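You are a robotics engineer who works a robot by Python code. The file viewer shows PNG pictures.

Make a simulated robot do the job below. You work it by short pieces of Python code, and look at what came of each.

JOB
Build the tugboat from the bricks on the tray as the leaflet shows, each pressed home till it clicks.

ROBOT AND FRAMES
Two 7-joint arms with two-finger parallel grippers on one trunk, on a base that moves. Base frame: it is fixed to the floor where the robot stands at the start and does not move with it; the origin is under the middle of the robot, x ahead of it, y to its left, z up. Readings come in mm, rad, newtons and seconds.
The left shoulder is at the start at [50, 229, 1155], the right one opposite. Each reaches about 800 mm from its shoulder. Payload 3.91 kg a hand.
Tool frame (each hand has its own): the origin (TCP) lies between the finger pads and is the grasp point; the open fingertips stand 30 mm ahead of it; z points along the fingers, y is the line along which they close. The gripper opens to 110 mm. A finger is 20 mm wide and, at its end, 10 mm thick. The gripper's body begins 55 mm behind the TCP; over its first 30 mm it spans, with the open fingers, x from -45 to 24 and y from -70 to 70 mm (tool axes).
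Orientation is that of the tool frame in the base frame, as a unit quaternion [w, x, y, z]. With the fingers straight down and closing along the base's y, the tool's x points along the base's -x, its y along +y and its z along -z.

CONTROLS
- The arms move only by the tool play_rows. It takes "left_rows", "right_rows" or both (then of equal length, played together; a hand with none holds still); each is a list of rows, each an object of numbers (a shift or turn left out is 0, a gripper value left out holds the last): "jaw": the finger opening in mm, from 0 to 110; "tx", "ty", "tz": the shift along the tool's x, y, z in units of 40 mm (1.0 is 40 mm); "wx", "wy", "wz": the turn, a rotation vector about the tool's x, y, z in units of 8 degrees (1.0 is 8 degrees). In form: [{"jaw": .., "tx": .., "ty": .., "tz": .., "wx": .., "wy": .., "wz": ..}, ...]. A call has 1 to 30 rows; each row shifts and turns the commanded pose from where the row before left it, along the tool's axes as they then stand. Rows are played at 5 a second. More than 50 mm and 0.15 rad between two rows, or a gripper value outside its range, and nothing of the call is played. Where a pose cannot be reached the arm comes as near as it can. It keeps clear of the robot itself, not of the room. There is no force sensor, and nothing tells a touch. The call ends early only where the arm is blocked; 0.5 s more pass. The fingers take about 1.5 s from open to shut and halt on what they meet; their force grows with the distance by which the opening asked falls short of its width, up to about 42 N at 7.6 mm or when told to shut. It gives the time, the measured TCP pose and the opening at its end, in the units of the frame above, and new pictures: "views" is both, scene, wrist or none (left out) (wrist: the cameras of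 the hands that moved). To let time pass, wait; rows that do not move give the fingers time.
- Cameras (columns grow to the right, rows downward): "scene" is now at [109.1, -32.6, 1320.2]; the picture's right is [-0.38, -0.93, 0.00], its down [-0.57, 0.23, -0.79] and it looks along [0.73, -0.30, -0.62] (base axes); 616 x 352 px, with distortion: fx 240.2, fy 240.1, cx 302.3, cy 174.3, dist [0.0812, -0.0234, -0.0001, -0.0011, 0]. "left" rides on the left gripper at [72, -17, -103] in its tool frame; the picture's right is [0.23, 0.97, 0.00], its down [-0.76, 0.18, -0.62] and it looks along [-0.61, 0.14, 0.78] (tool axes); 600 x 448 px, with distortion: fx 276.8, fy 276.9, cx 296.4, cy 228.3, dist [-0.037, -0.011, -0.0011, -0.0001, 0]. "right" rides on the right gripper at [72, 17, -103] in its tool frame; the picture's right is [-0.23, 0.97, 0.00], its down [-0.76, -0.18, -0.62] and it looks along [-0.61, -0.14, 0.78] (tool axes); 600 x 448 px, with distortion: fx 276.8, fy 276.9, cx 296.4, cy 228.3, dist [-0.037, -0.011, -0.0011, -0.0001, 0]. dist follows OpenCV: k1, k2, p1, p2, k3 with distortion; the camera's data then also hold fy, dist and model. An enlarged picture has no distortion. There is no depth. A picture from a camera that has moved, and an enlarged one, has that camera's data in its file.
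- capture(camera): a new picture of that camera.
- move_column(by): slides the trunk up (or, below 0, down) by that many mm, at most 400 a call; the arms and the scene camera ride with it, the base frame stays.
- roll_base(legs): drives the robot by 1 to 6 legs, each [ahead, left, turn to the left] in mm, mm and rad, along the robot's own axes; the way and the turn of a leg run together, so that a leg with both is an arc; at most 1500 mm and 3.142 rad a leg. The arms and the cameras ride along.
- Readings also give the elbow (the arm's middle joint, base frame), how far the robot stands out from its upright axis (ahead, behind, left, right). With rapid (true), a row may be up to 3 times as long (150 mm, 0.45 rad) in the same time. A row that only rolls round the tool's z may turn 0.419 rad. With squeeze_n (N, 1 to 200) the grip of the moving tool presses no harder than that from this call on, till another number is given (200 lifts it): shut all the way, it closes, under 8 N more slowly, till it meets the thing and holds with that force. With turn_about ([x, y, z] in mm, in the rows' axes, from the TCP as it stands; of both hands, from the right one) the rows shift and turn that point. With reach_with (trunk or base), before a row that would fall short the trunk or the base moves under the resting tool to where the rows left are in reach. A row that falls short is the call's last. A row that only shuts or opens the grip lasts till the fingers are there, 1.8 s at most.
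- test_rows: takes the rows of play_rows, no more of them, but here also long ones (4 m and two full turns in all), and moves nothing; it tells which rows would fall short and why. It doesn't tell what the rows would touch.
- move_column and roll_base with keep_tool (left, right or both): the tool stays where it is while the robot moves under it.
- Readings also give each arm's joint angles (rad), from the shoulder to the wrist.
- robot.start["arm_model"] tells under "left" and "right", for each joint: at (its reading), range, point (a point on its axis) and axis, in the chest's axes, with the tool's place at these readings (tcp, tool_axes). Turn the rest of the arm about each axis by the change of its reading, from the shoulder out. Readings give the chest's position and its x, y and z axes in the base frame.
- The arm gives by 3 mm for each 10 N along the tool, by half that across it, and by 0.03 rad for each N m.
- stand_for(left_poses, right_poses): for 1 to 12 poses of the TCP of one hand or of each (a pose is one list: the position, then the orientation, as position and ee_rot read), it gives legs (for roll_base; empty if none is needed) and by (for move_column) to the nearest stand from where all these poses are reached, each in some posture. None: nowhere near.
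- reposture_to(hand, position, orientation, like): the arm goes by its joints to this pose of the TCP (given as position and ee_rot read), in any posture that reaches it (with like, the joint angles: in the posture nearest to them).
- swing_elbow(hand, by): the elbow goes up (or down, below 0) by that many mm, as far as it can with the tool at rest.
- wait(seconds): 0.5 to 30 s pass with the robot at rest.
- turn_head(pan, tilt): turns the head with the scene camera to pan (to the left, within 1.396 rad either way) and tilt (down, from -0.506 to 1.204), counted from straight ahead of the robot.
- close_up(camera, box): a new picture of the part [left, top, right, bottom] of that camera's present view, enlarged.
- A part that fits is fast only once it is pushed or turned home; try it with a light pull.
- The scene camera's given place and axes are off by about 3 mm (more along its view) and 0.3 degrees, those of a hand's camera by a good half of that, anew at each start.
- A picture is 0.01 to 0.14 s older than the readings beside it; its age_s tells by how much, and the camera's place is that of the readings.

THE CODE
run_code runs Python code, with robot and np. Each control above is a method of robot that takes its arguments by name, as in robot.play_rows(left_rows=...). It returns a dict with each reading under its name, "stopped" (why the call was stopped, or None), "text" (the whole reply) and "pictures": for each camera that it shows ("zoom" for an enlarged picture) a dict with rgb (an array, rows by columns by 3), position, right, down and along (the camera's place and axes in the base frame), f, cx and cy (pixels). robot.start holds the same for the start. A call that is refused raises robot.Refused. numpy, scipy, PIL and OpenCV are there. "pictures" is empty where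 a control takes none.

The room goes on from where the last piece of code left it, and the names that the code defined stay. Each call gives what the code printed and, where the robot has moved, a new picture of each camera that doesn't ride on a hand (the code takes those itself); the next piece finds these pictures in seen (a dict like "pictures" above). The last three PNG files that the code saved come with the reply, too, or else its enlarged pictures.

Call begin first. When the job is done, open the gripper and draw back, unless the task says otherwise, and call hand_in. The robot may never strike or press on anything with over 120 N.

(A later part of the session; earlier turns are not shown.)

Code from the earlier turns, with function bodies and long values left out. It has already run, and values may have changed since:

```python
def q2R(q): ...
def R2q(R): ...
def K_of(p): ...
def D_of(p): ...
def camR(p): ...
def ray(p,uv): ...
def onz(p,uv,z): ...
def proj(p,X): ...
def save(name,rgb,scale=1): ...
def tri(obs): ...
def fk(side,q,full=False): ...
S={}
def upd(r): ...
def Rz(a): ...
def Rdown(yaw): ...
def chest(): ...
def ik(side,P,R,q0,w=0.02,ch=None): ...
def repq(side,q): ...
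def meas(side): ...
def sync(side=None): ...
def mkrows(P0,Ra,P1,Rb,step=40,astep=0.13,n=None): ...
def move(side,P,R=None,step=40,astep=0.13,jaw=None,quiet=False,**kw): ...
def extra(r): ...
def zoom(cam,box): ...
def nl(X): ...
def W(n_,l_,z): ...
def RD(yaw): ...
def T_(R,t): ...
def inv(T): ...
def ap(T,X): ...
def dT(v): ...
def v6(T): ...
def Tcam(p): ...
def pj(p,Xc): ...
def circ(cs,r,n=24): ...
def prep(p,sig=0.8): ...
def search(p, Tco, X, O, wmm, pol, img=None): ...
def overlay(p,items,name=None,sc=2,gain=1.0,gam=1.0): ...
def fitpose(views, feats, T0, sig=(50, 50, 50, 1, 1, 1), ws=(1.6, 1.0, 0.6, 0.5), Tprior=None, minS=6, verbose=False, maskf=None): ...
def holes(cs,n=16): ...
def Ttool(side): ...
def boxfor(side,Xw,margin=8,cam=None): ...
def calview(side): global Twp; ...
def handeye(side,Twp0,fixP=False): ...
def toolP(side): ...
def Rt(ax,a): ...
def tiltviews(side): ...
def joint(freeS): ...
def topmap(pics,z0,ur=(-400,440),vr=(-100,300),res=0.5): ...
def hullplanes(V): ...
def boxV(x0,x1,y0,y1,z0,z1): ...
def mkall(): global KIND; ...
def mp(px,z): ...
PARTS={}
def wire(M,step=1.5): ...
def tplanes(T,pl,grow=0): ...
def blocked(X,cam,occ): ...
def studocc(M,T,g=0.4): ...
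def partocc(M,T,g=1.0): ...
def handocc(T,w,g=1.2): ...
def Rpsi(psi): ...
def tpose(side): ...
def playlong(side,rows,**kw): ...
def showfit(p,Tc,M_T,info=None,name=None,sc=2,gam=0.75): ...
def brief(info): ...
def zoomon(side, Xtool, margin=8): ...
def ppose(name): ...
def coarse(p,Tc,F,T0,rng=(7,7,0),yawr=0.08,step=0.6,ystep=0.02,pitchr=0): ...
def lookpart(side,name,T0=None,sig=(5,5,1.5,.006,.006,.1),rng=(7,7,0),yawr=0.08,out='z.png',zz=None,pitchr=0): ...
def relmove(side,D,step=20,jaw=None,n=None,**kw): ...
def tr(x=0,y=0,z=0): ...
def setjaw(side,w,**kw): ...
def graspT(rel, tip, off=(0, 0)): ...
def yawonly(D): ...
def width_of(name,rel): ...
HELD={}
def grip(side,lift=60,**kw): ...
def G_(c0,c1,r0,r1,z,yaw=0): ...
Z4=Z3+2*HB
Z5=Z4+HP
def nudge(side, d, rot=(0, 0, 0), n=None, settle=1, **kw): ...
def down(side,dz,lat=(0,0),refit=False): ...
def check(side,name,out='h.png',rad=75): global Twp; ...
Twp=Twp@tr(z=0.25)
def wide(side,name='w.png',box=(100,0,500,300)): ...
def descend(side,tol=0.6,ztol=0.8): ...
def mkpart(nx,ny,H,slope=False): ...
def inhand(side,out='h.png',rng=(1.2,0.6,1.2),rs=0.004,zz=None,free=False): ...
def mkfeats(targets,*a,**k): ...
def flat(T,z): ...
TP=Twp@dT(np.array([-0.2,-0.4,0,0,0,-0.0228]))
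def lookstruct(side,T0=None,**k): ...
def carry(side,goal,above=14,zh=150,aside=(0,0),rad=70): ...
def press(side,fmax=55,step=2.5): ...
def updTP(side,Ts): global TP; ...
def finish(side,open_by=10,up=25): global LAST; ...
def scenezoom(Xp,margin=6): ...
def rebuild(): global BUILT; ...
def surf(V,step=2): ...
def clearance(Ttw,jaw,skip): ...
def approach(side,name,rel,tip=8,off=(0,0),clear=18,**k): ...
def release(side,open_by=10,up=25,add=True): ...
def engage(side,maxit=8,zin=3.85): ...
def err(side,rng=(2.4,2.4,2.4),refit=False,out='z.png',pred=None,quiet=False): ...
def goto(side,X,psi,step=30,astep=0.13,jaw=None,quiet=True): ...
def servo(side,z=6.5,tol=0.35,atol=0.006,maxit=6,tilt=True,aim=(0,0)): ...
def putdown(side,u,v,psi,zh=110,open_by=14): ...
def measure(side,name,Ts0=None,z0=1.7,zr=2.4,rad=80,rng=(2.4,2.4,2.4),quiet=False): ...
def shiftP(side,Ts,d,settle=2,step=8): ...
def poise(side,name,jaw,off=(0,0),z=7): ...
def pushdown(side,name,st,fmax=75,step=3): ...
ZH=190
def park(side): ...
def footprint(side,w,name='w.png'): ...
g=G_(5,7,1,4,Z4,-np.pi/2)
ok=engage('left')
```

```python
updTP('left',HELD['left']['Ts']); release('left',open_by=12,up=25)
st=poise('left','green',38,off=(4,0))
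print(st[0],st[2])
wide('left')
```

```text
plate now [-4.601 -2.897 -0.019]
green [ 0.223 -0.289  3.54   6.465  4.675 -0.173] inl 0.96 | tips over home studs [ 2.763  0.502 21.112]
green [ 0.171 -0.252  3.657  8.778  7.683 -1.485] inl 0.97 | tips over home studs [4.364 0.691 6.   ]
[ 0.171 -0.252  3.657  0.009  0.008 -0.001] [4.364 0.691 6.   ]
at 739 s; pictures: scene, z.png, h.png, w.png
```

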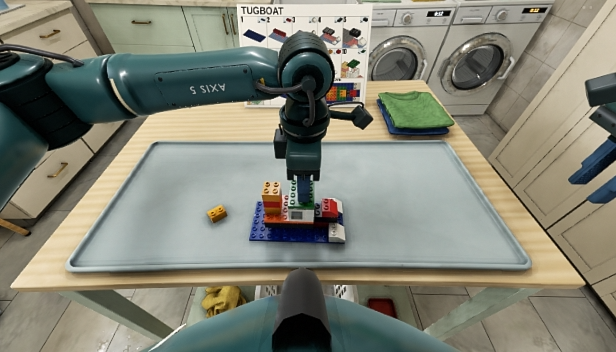

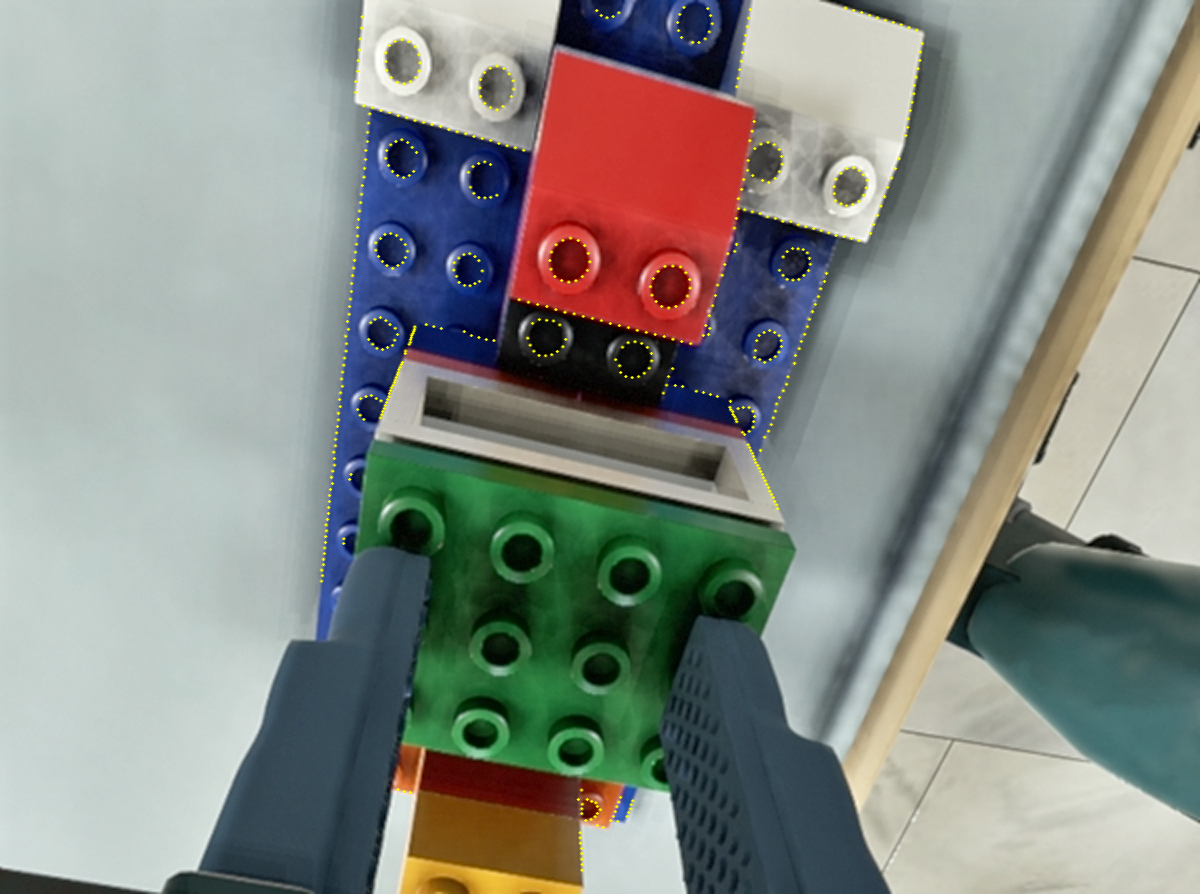

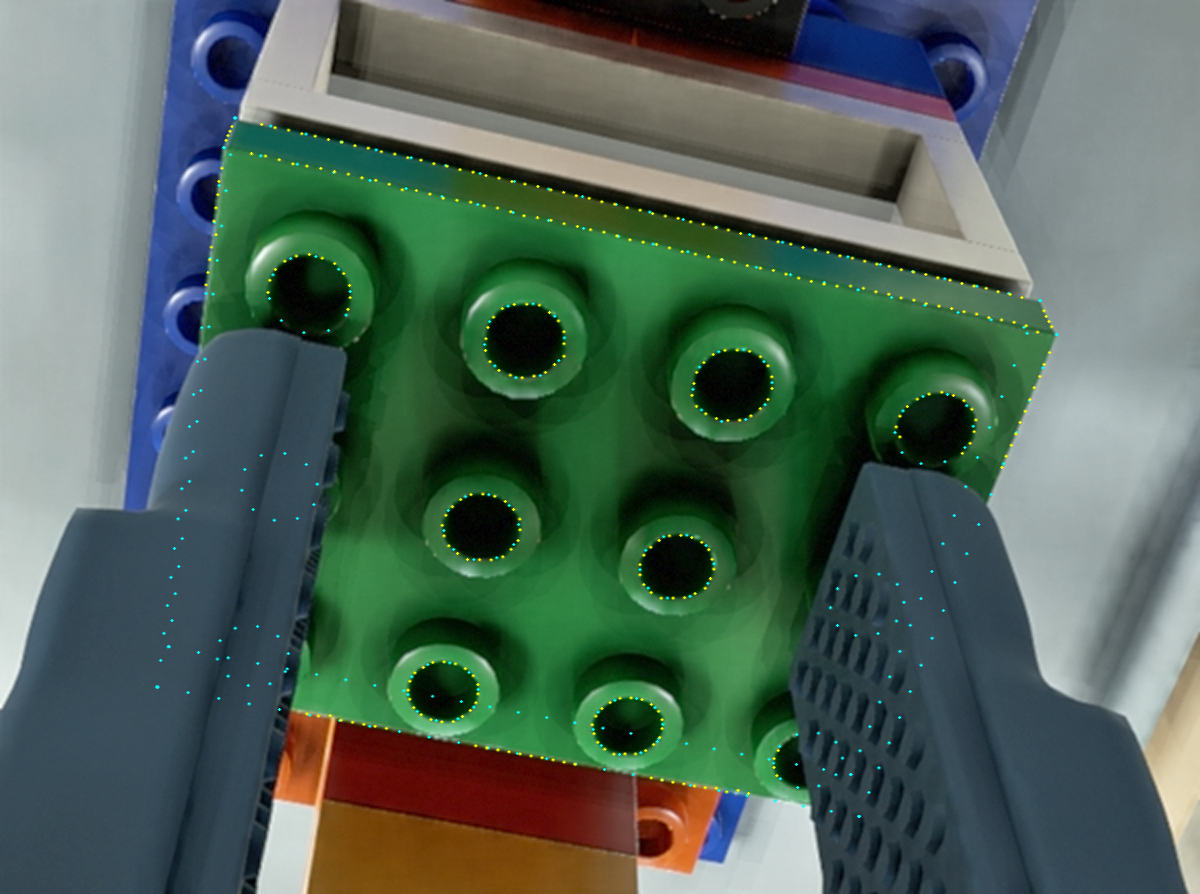

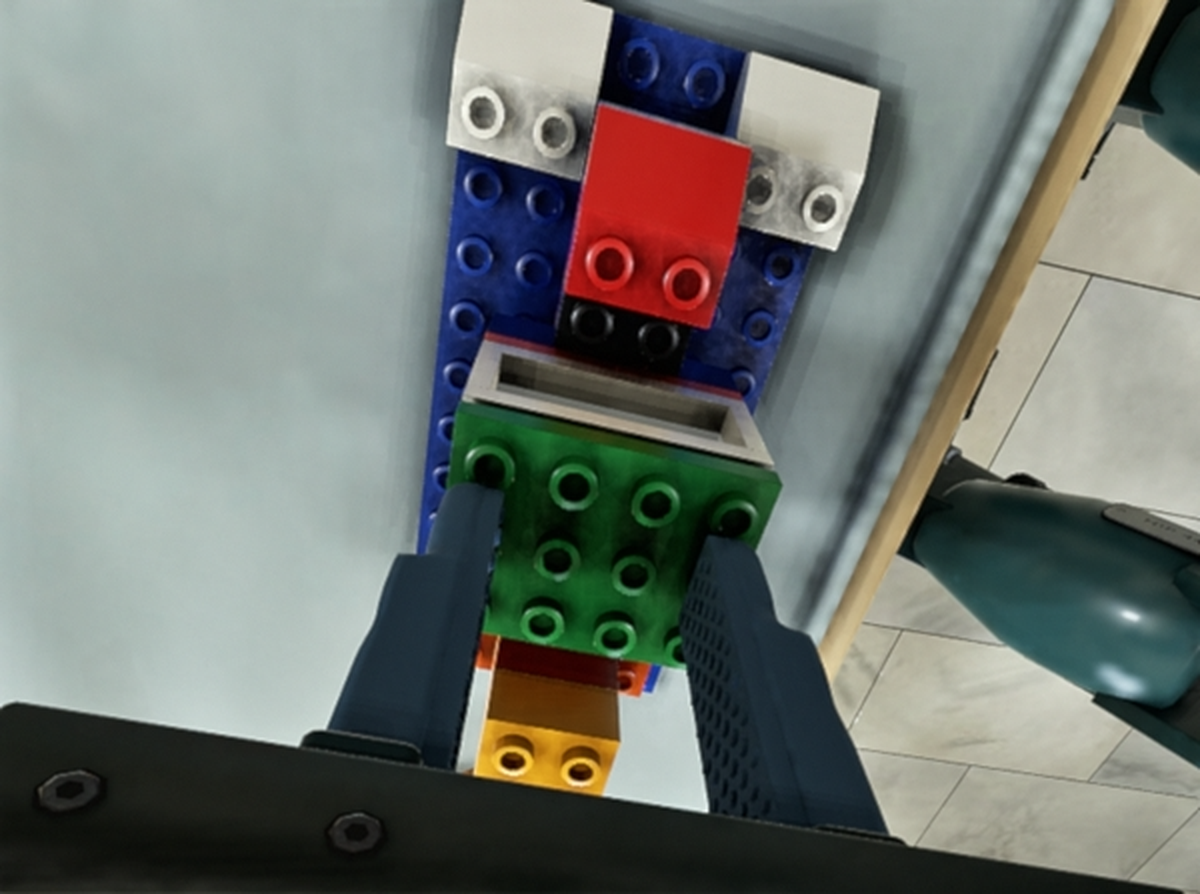

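```python
ok=pushdown('left','green',st,fmax=55)
print(ok)
```

```text
green [ 0.192 -0.239  3.75   7.403  7.162 -1.251] inl 0.99 | tips over home studs [ 4.486 -0.349  4.463]
      about 2 N
green [ 0.16  -0.29   3.666  6.544  7.086 -0.265] inl 0.97 | tips over home studs [ 4.376 -0.392  3.185]
      about 4 N
green [ 0.177 -0.229  3.535  7.593  7.19  -0.926] inl 0.98 | tips over home studs [ 4.399 -0.32   3.055]
      about 10 N
green [ 0.175 -0.222  3.367  9.789  7.689 -1.039] inl 0.99 | tips over home studs [ 4.41  -0.332  2.886]
      about 20 N
green [ 0.19  -0.185  3.005 12.145  7.994 -1.195] inl 0.98 | tips over home studs [ 4.424 -0.321  2.495]
      about 28 N
green [ 0.28  -0.193  0.494 11.887  4.897 -1.416] inl 0.98 | tips over home studs [ 4.409 -0.346 -0.112]
      about 30 N
green [ 0.324 -0.195  0.466 11.464  4.34  -1.314] inl 0.98 | tips over home studs [ 4.457 -0.345 -0.121]
      about 40 N
home
   plate now [-4.278 -2.051 -0.019]
green [ 0.229 -0.237  0.292 11.133  4.118 -0.844] inl 0.99 | tips over home studs [ 4.357  0.007 22.798]
   plate now [-4.362 -3.661 -0.018]
True
at 745 s; pictures: scene, z.png, h.png
```

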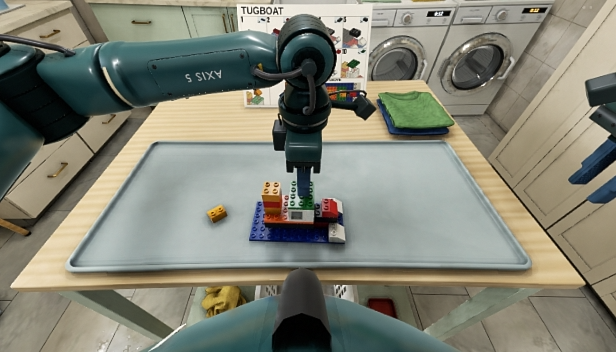

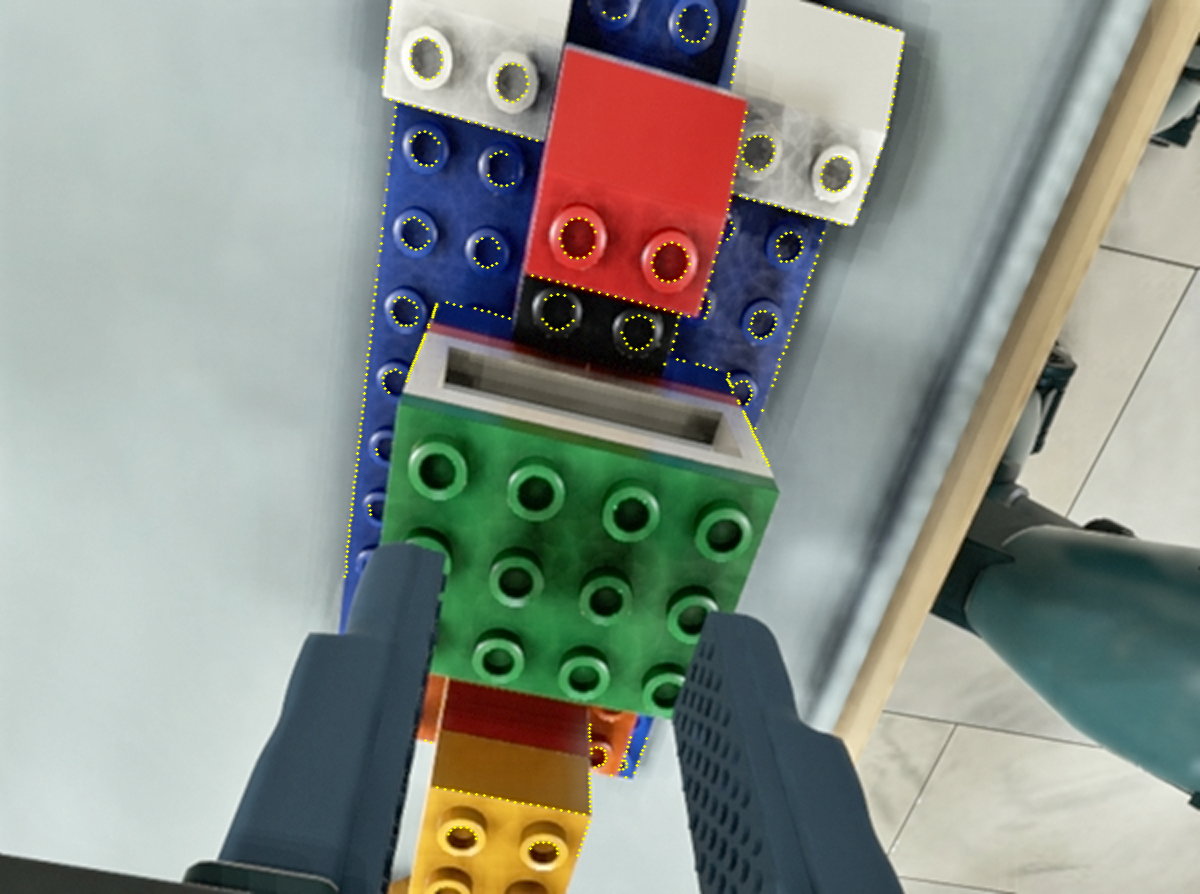

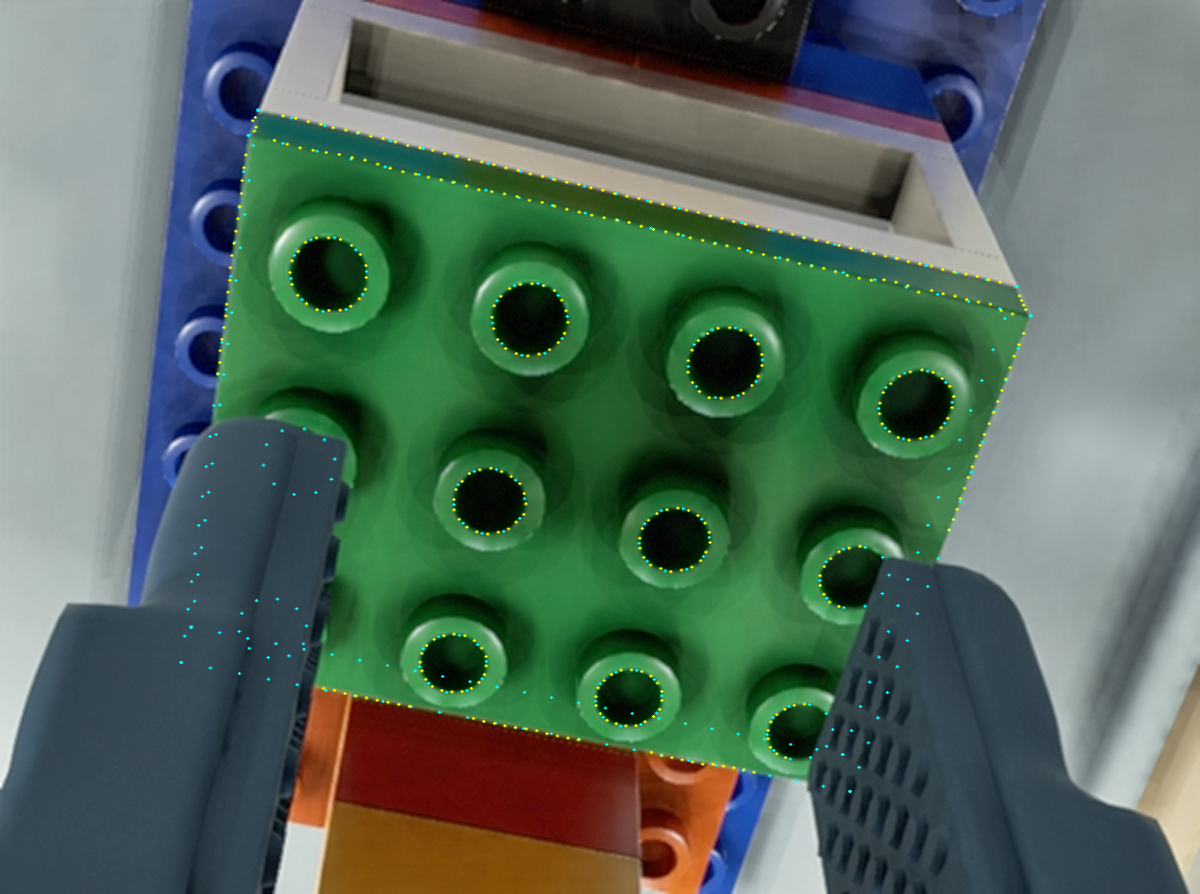

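```python
print(tpose('left'))
```

```text
(array([  7.858,  -3.679, 146.75 ]), np.float64(-0.020020239414675033))
at 745 s; pictures: none, as the robot has not moved
```

```python
X,p=tpose('left'); goto('left',[X[0],X[1],ZH+10],p)
print(v6(inv(Twp)@PARTS['ysl']['Tw']), PARTS['ysl']['kind'])
r=approach('left','ysl',0,tip=8,off=(-1.5,0),zh=ZH)
print(tpose('left'), S['left_width'])
```

```text
[-181.973   12.981   -7.633    0.001    0.004    2.252] sl
clearance [(42.9, 'base'), (71.0, 'bkC'), (71.0, 'orB')]
left at [-179.357   11.924   66.25 ] off [1.582 0.019 1.3  ] psi 129.1 w 50.1 q [1.55, 0.841, -1.655, 1.974, -1.621, 1.492, 1.805]
look n 154 inl 1.00 rms 0.040 bias [-0.017  0.   ] sd [0.126 0.112 0.34  5.253 4.696 4.16 ] [-180.901   13.837   -6.962   -0.001    0.002    2.252]
(array([-179.357,   11.924,   66.25 ]), np.float64(2.2536510151194005)) 50.1
at 752 s; pictures: scene, z.png
```

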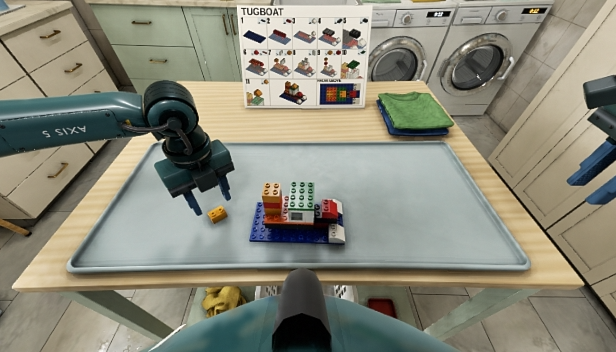

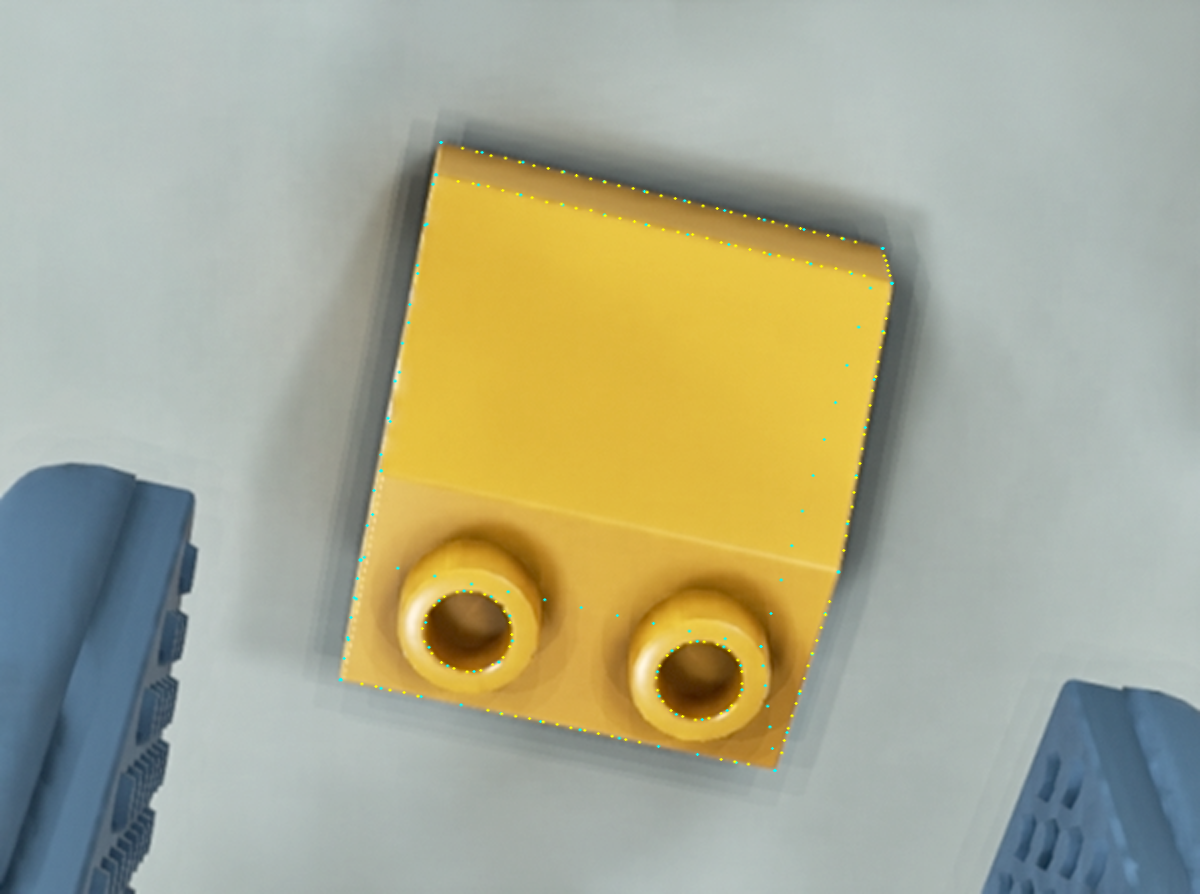

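```python
a=robot.close_up(camera='scene',box=[240,72,320,112])['pictures']['zoom']['rgb']; save('a.png',a,2)
b=robot.close_up(camera='scene',box=[300,72,372,112])['pictures']['zoom']['rgb']; save('b.png',b,2)
c=robot.close_up(camera='scene',box=[238,175,362,248])['pictures']['zoom']['rgb']; save('c.png',c,2)
```

```text
at 752 s; pictures: a.png, b.png, c.png
```

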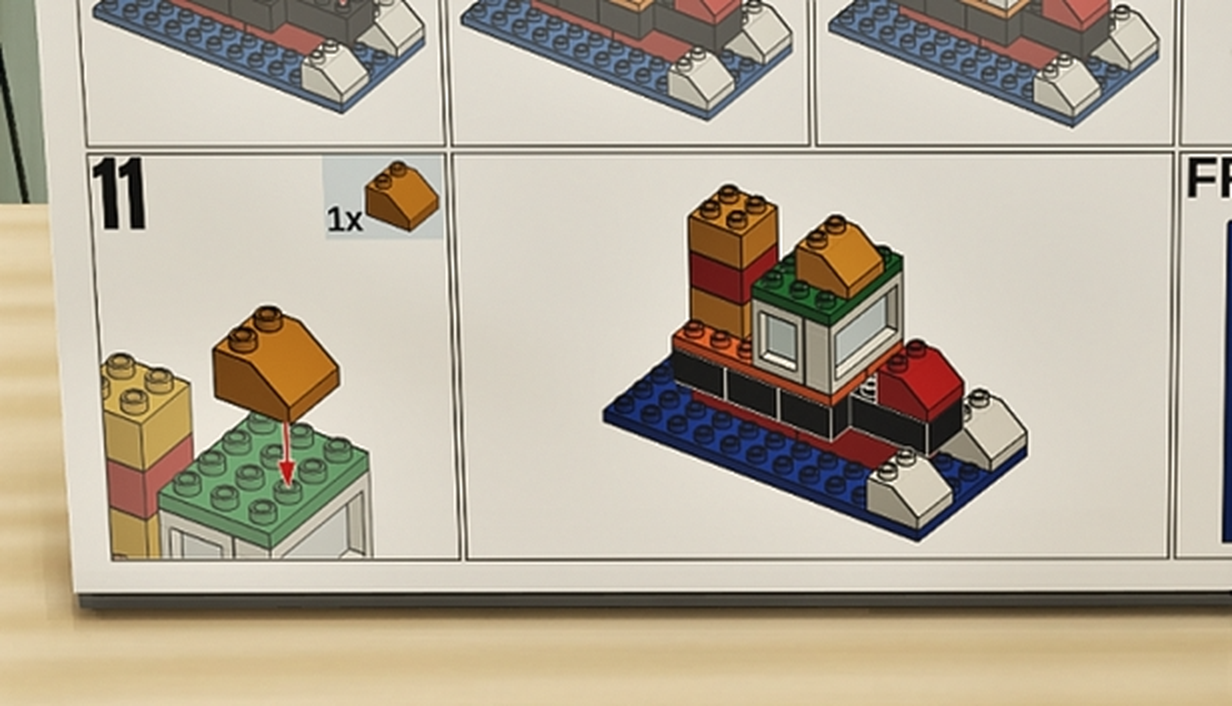

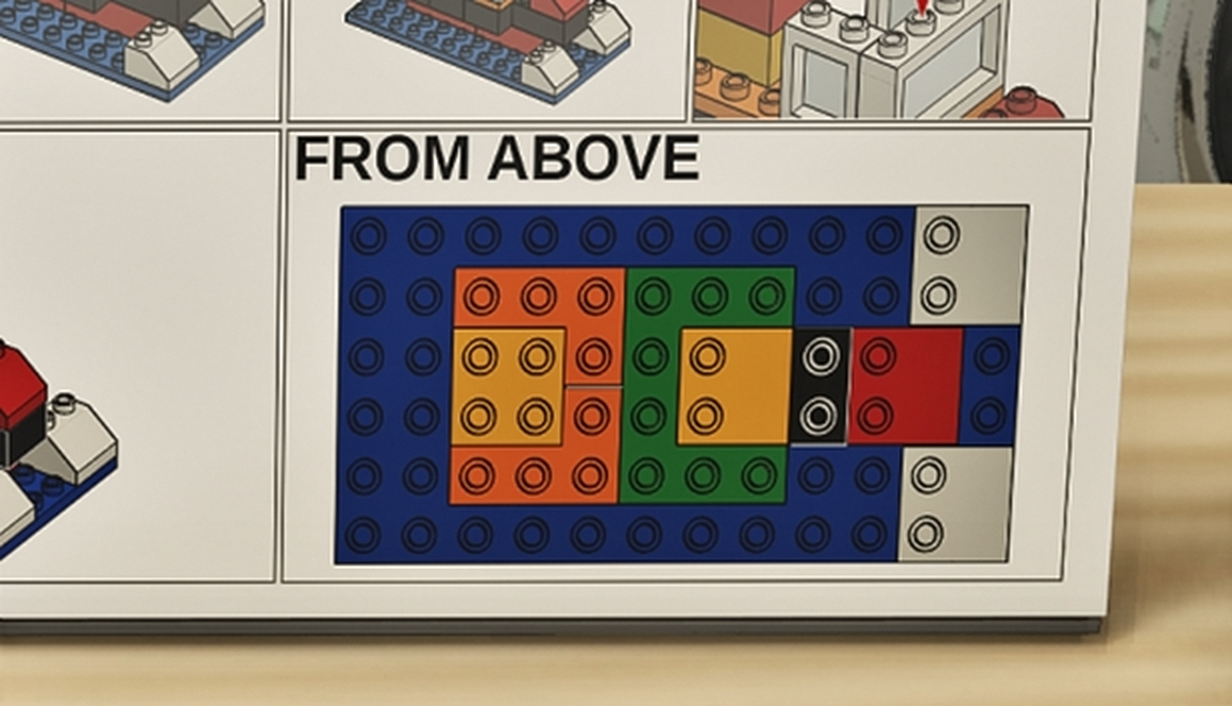

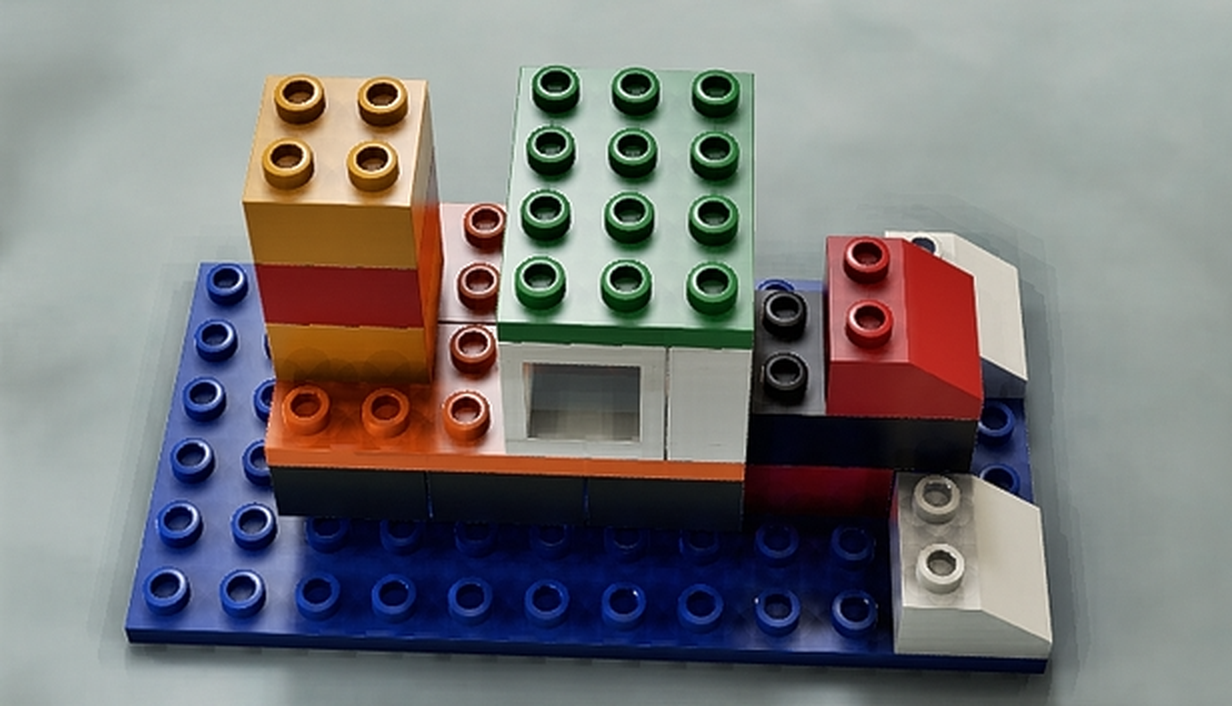

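```python
descend('left'); grip('left')
HELD['left']['bias']=(0.1,0,-0.1)
print(S['left_width'], v6(HELD['left']['T']))
```

```text
above [-0.632  0.66  26.66   0.002]
  low [ 0.316 -0.444  2.049  0.002] inl 1.00
  low [ 0.247 -0.52   0.157  0.002] inl 1.00
  in hand: off nominal [0.111 0.106 0.093] [-0.825 -0.236 -0.041] w 30.3 n 125 inl 0.99 rms 0.078 [ 0.029 -0.   ]
  in hand: off nominal [0.024 0.134 0.227] [-0.656  0.225 -0.465] w 30.3 n 125 inl 1.00 rms 0.068 [ 0.036 -0.   ]
30.3 [ 1.524  0.134 38.227  3.141 -0.001 -0.   ]
at 758 s; pictures: scene, z.png, h.png
```

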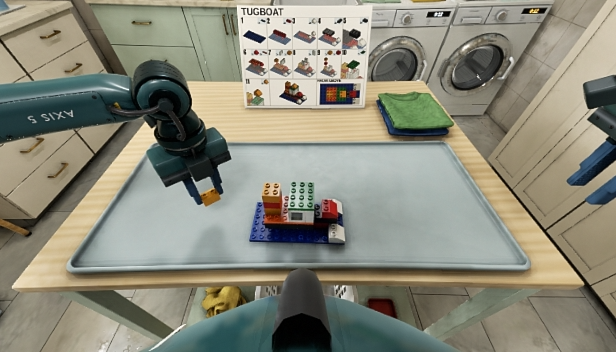

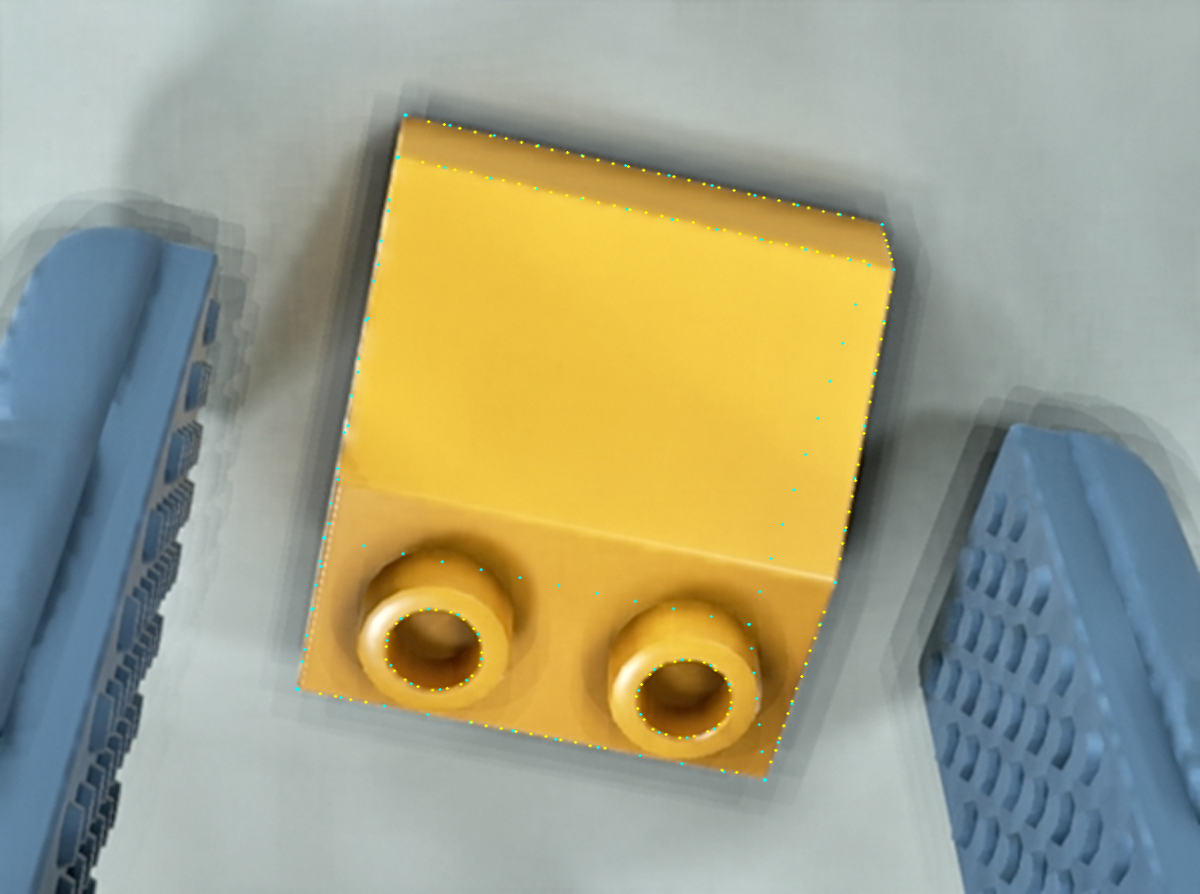

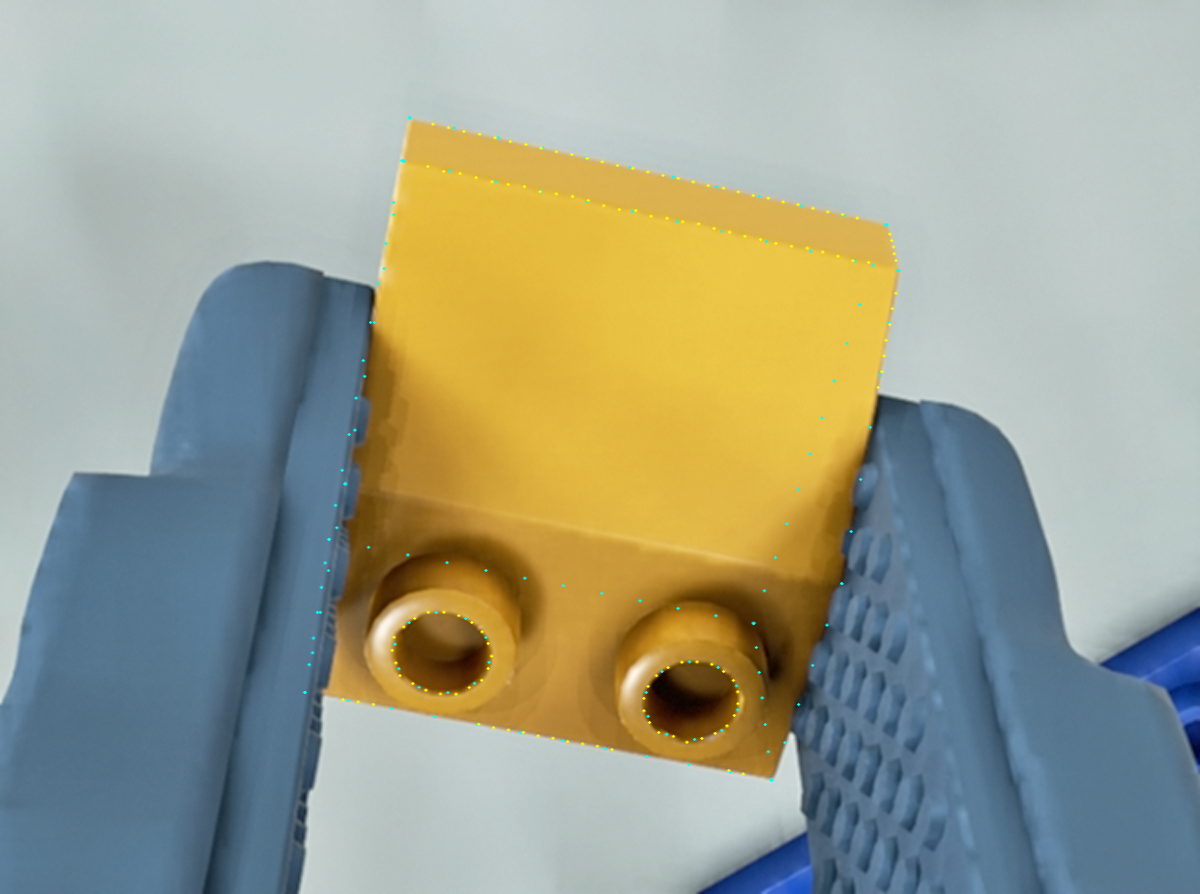

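```python
g=G_(6,7,2,3,Z5,0); print(v6(g), Z4, Z5)
e=carry('left',g,rad=75,zh=ZH+10)
servo('left')
wide('left')
```

```text
[16.   0.  89.6  0.   0.   0. ] 83.19999999999999 89.6
left at [  9.001  -2.178 141.85 ] off [-1.122  1.638  0.022] psi -1.2 w 30.3 q [1.606, 0.269, -1.47, 1.754, -1.518, 1.676, -0.117]
  in hand: off nominal [ 0.309  0.071 -0.362] [-0.469  0.99  -0.161] w 30.3 n 125 inl 0.98 rms 0.059 [ 0.042 -0.001]
err [-0.779  0.525 15.371 -0.323  1.563 -3.975] | n 755 inl 0.77 rms 0.141 read [  9.001  -2.178 141.85 ]
err [-0.083  0.309  6.428  0.351  1.647 -4.082] | n 725 inl 0.78 rms 0.149 read [  9.332  -3.336 133.65 ]
aligned
at 768 s; pictures: scene, h.png, z.png, w.png
```

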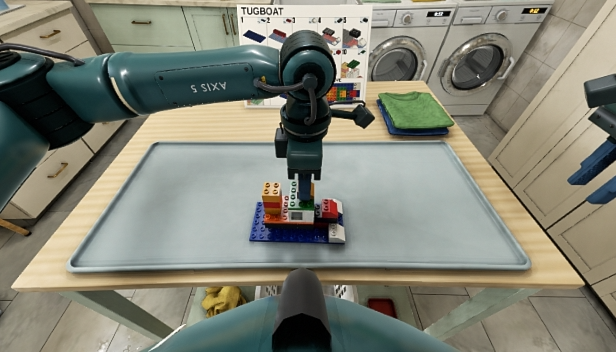

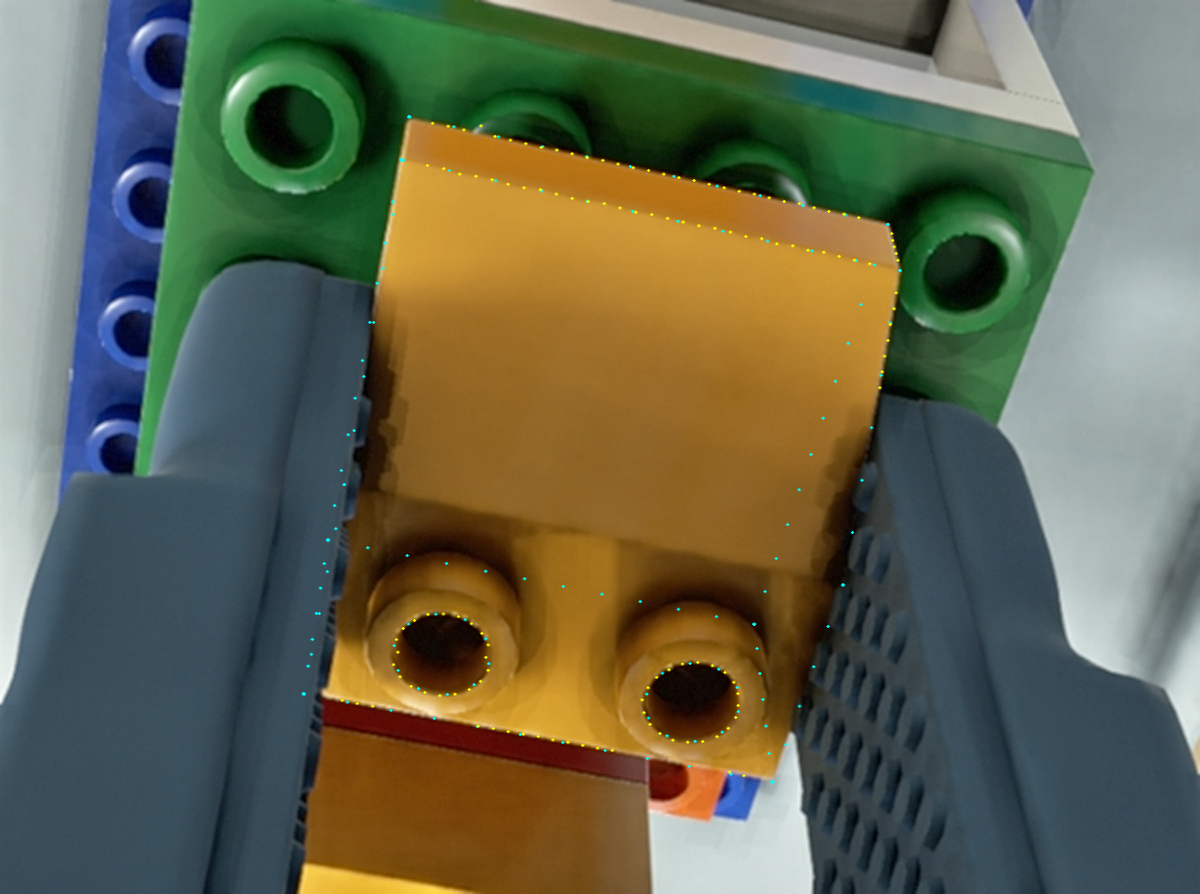

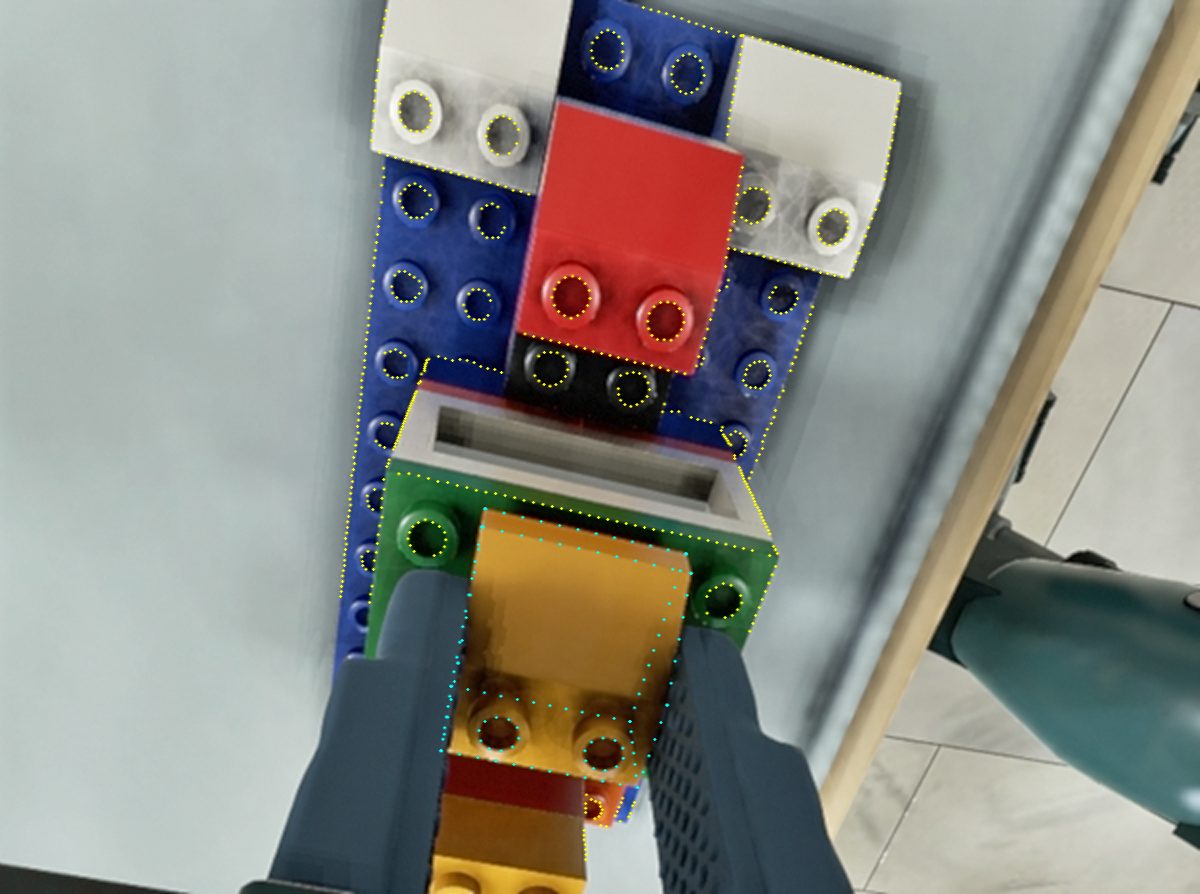

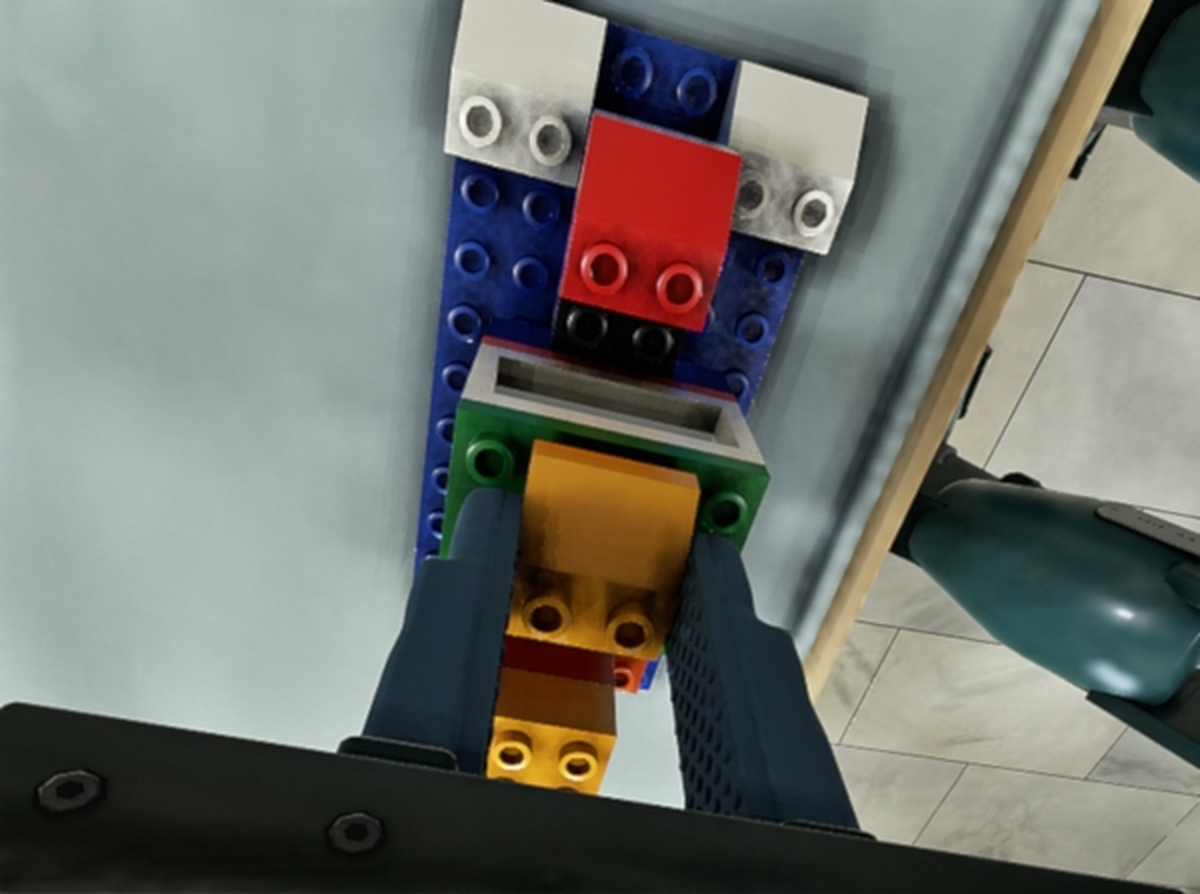

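```python
ok=engage('left') and press('left',fmax=32)
print(ok, HELD['left']['e'])
```

```text
err [ 0.382 -0.035  5.474 -0.016  2.425 -3.758] | n 720 inl 0.81 rms 0.136 read [ 10.08   -3.053 131.25 ]
      commanded z 5.1  -> about 1 N
err [-0.195 -0.084  4.683  0.337  0.469 -4.203] | n 716 inl 0.78 rms 0.142 read [  8.49   -3.654 131.65 ]
      commanded z 3.8  -> about 3 N
err [ 0.208 -0.135  4.503  1.218 -2.162 -4.607] | n 701 inl 0.75 rms 0.145 read [  9.577  -3.136 129.65 ]
      commanded z 2.9  -> about 5 N
err [ 0.311 -0.174  3.8    1.067 -0.904 -5.312] | n 695 inl 0.78 rms 0.145 read [  9.542  -3.043 129.65 ]
      commanded z 2.9  -> about 3 N
engaged
  in hand: off nominal [ 0.334  0.065 -0.425] [-0.592  0.767  0.174] w 30.3 n 125 inl 0.99 rms 0.055 [ 0.049 -0.   ]
err [ 0.4   -0.17   3.742  1.471  0.094 -5.057] | n 690 inl 0.78 rms 0.152 read [  9.671  -3.101 129.45 ]
      commanded z 0.4  -> about 11 N
  in hand: off nominal [ 0.318  0.072 -0.377] [-0.457  0.964 -0.074] w 30.3 n 125 inl 1.00 rms 0.052 [ 0.052 -0.001]
err [ 0.344 -0.171  2.286  2.297 -0.217 -4.797] | n 691 inl 0.79 rms 0.137 read [  9.448  -3.078 129.65 ]
      commanded z -2.1  -> about 15 N
  in hand: off nominal [ 0.278  0.086 -0.33 ] [-0.544  0.573 -0.033] w 30.3 n 125 inl 1.00 rms 0.061 [ 0.052 -0.001]
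err [ 0.314 -0.198  0.687  3.438  1.164 -4.775] | n 696 inl 0.79 rms 0.148 read [  9.34   -1.943 127.95 ]
      commanded z -4.6  -> about 18 N
  in hand: off nominal [ 0.269  0.091 -0.312] [-0.609  0.522  0.017] w 30.3 n 125 inl 1.00 rms 0.060 [ 0.05  -0.001]
err [ 0.317 -0.183  0.633  6.374  1.698 -4.563] | n 696 inl 0.80 rms 0.143 read [  9.375  -2.037 127.85 ]
      commanded z -7.1  -> about 26 N
home
True [ 0.317 -0.183  0.633  0.006  0.002 -0.005]
at 772 s; pictures: scene, h.png, z.png
```

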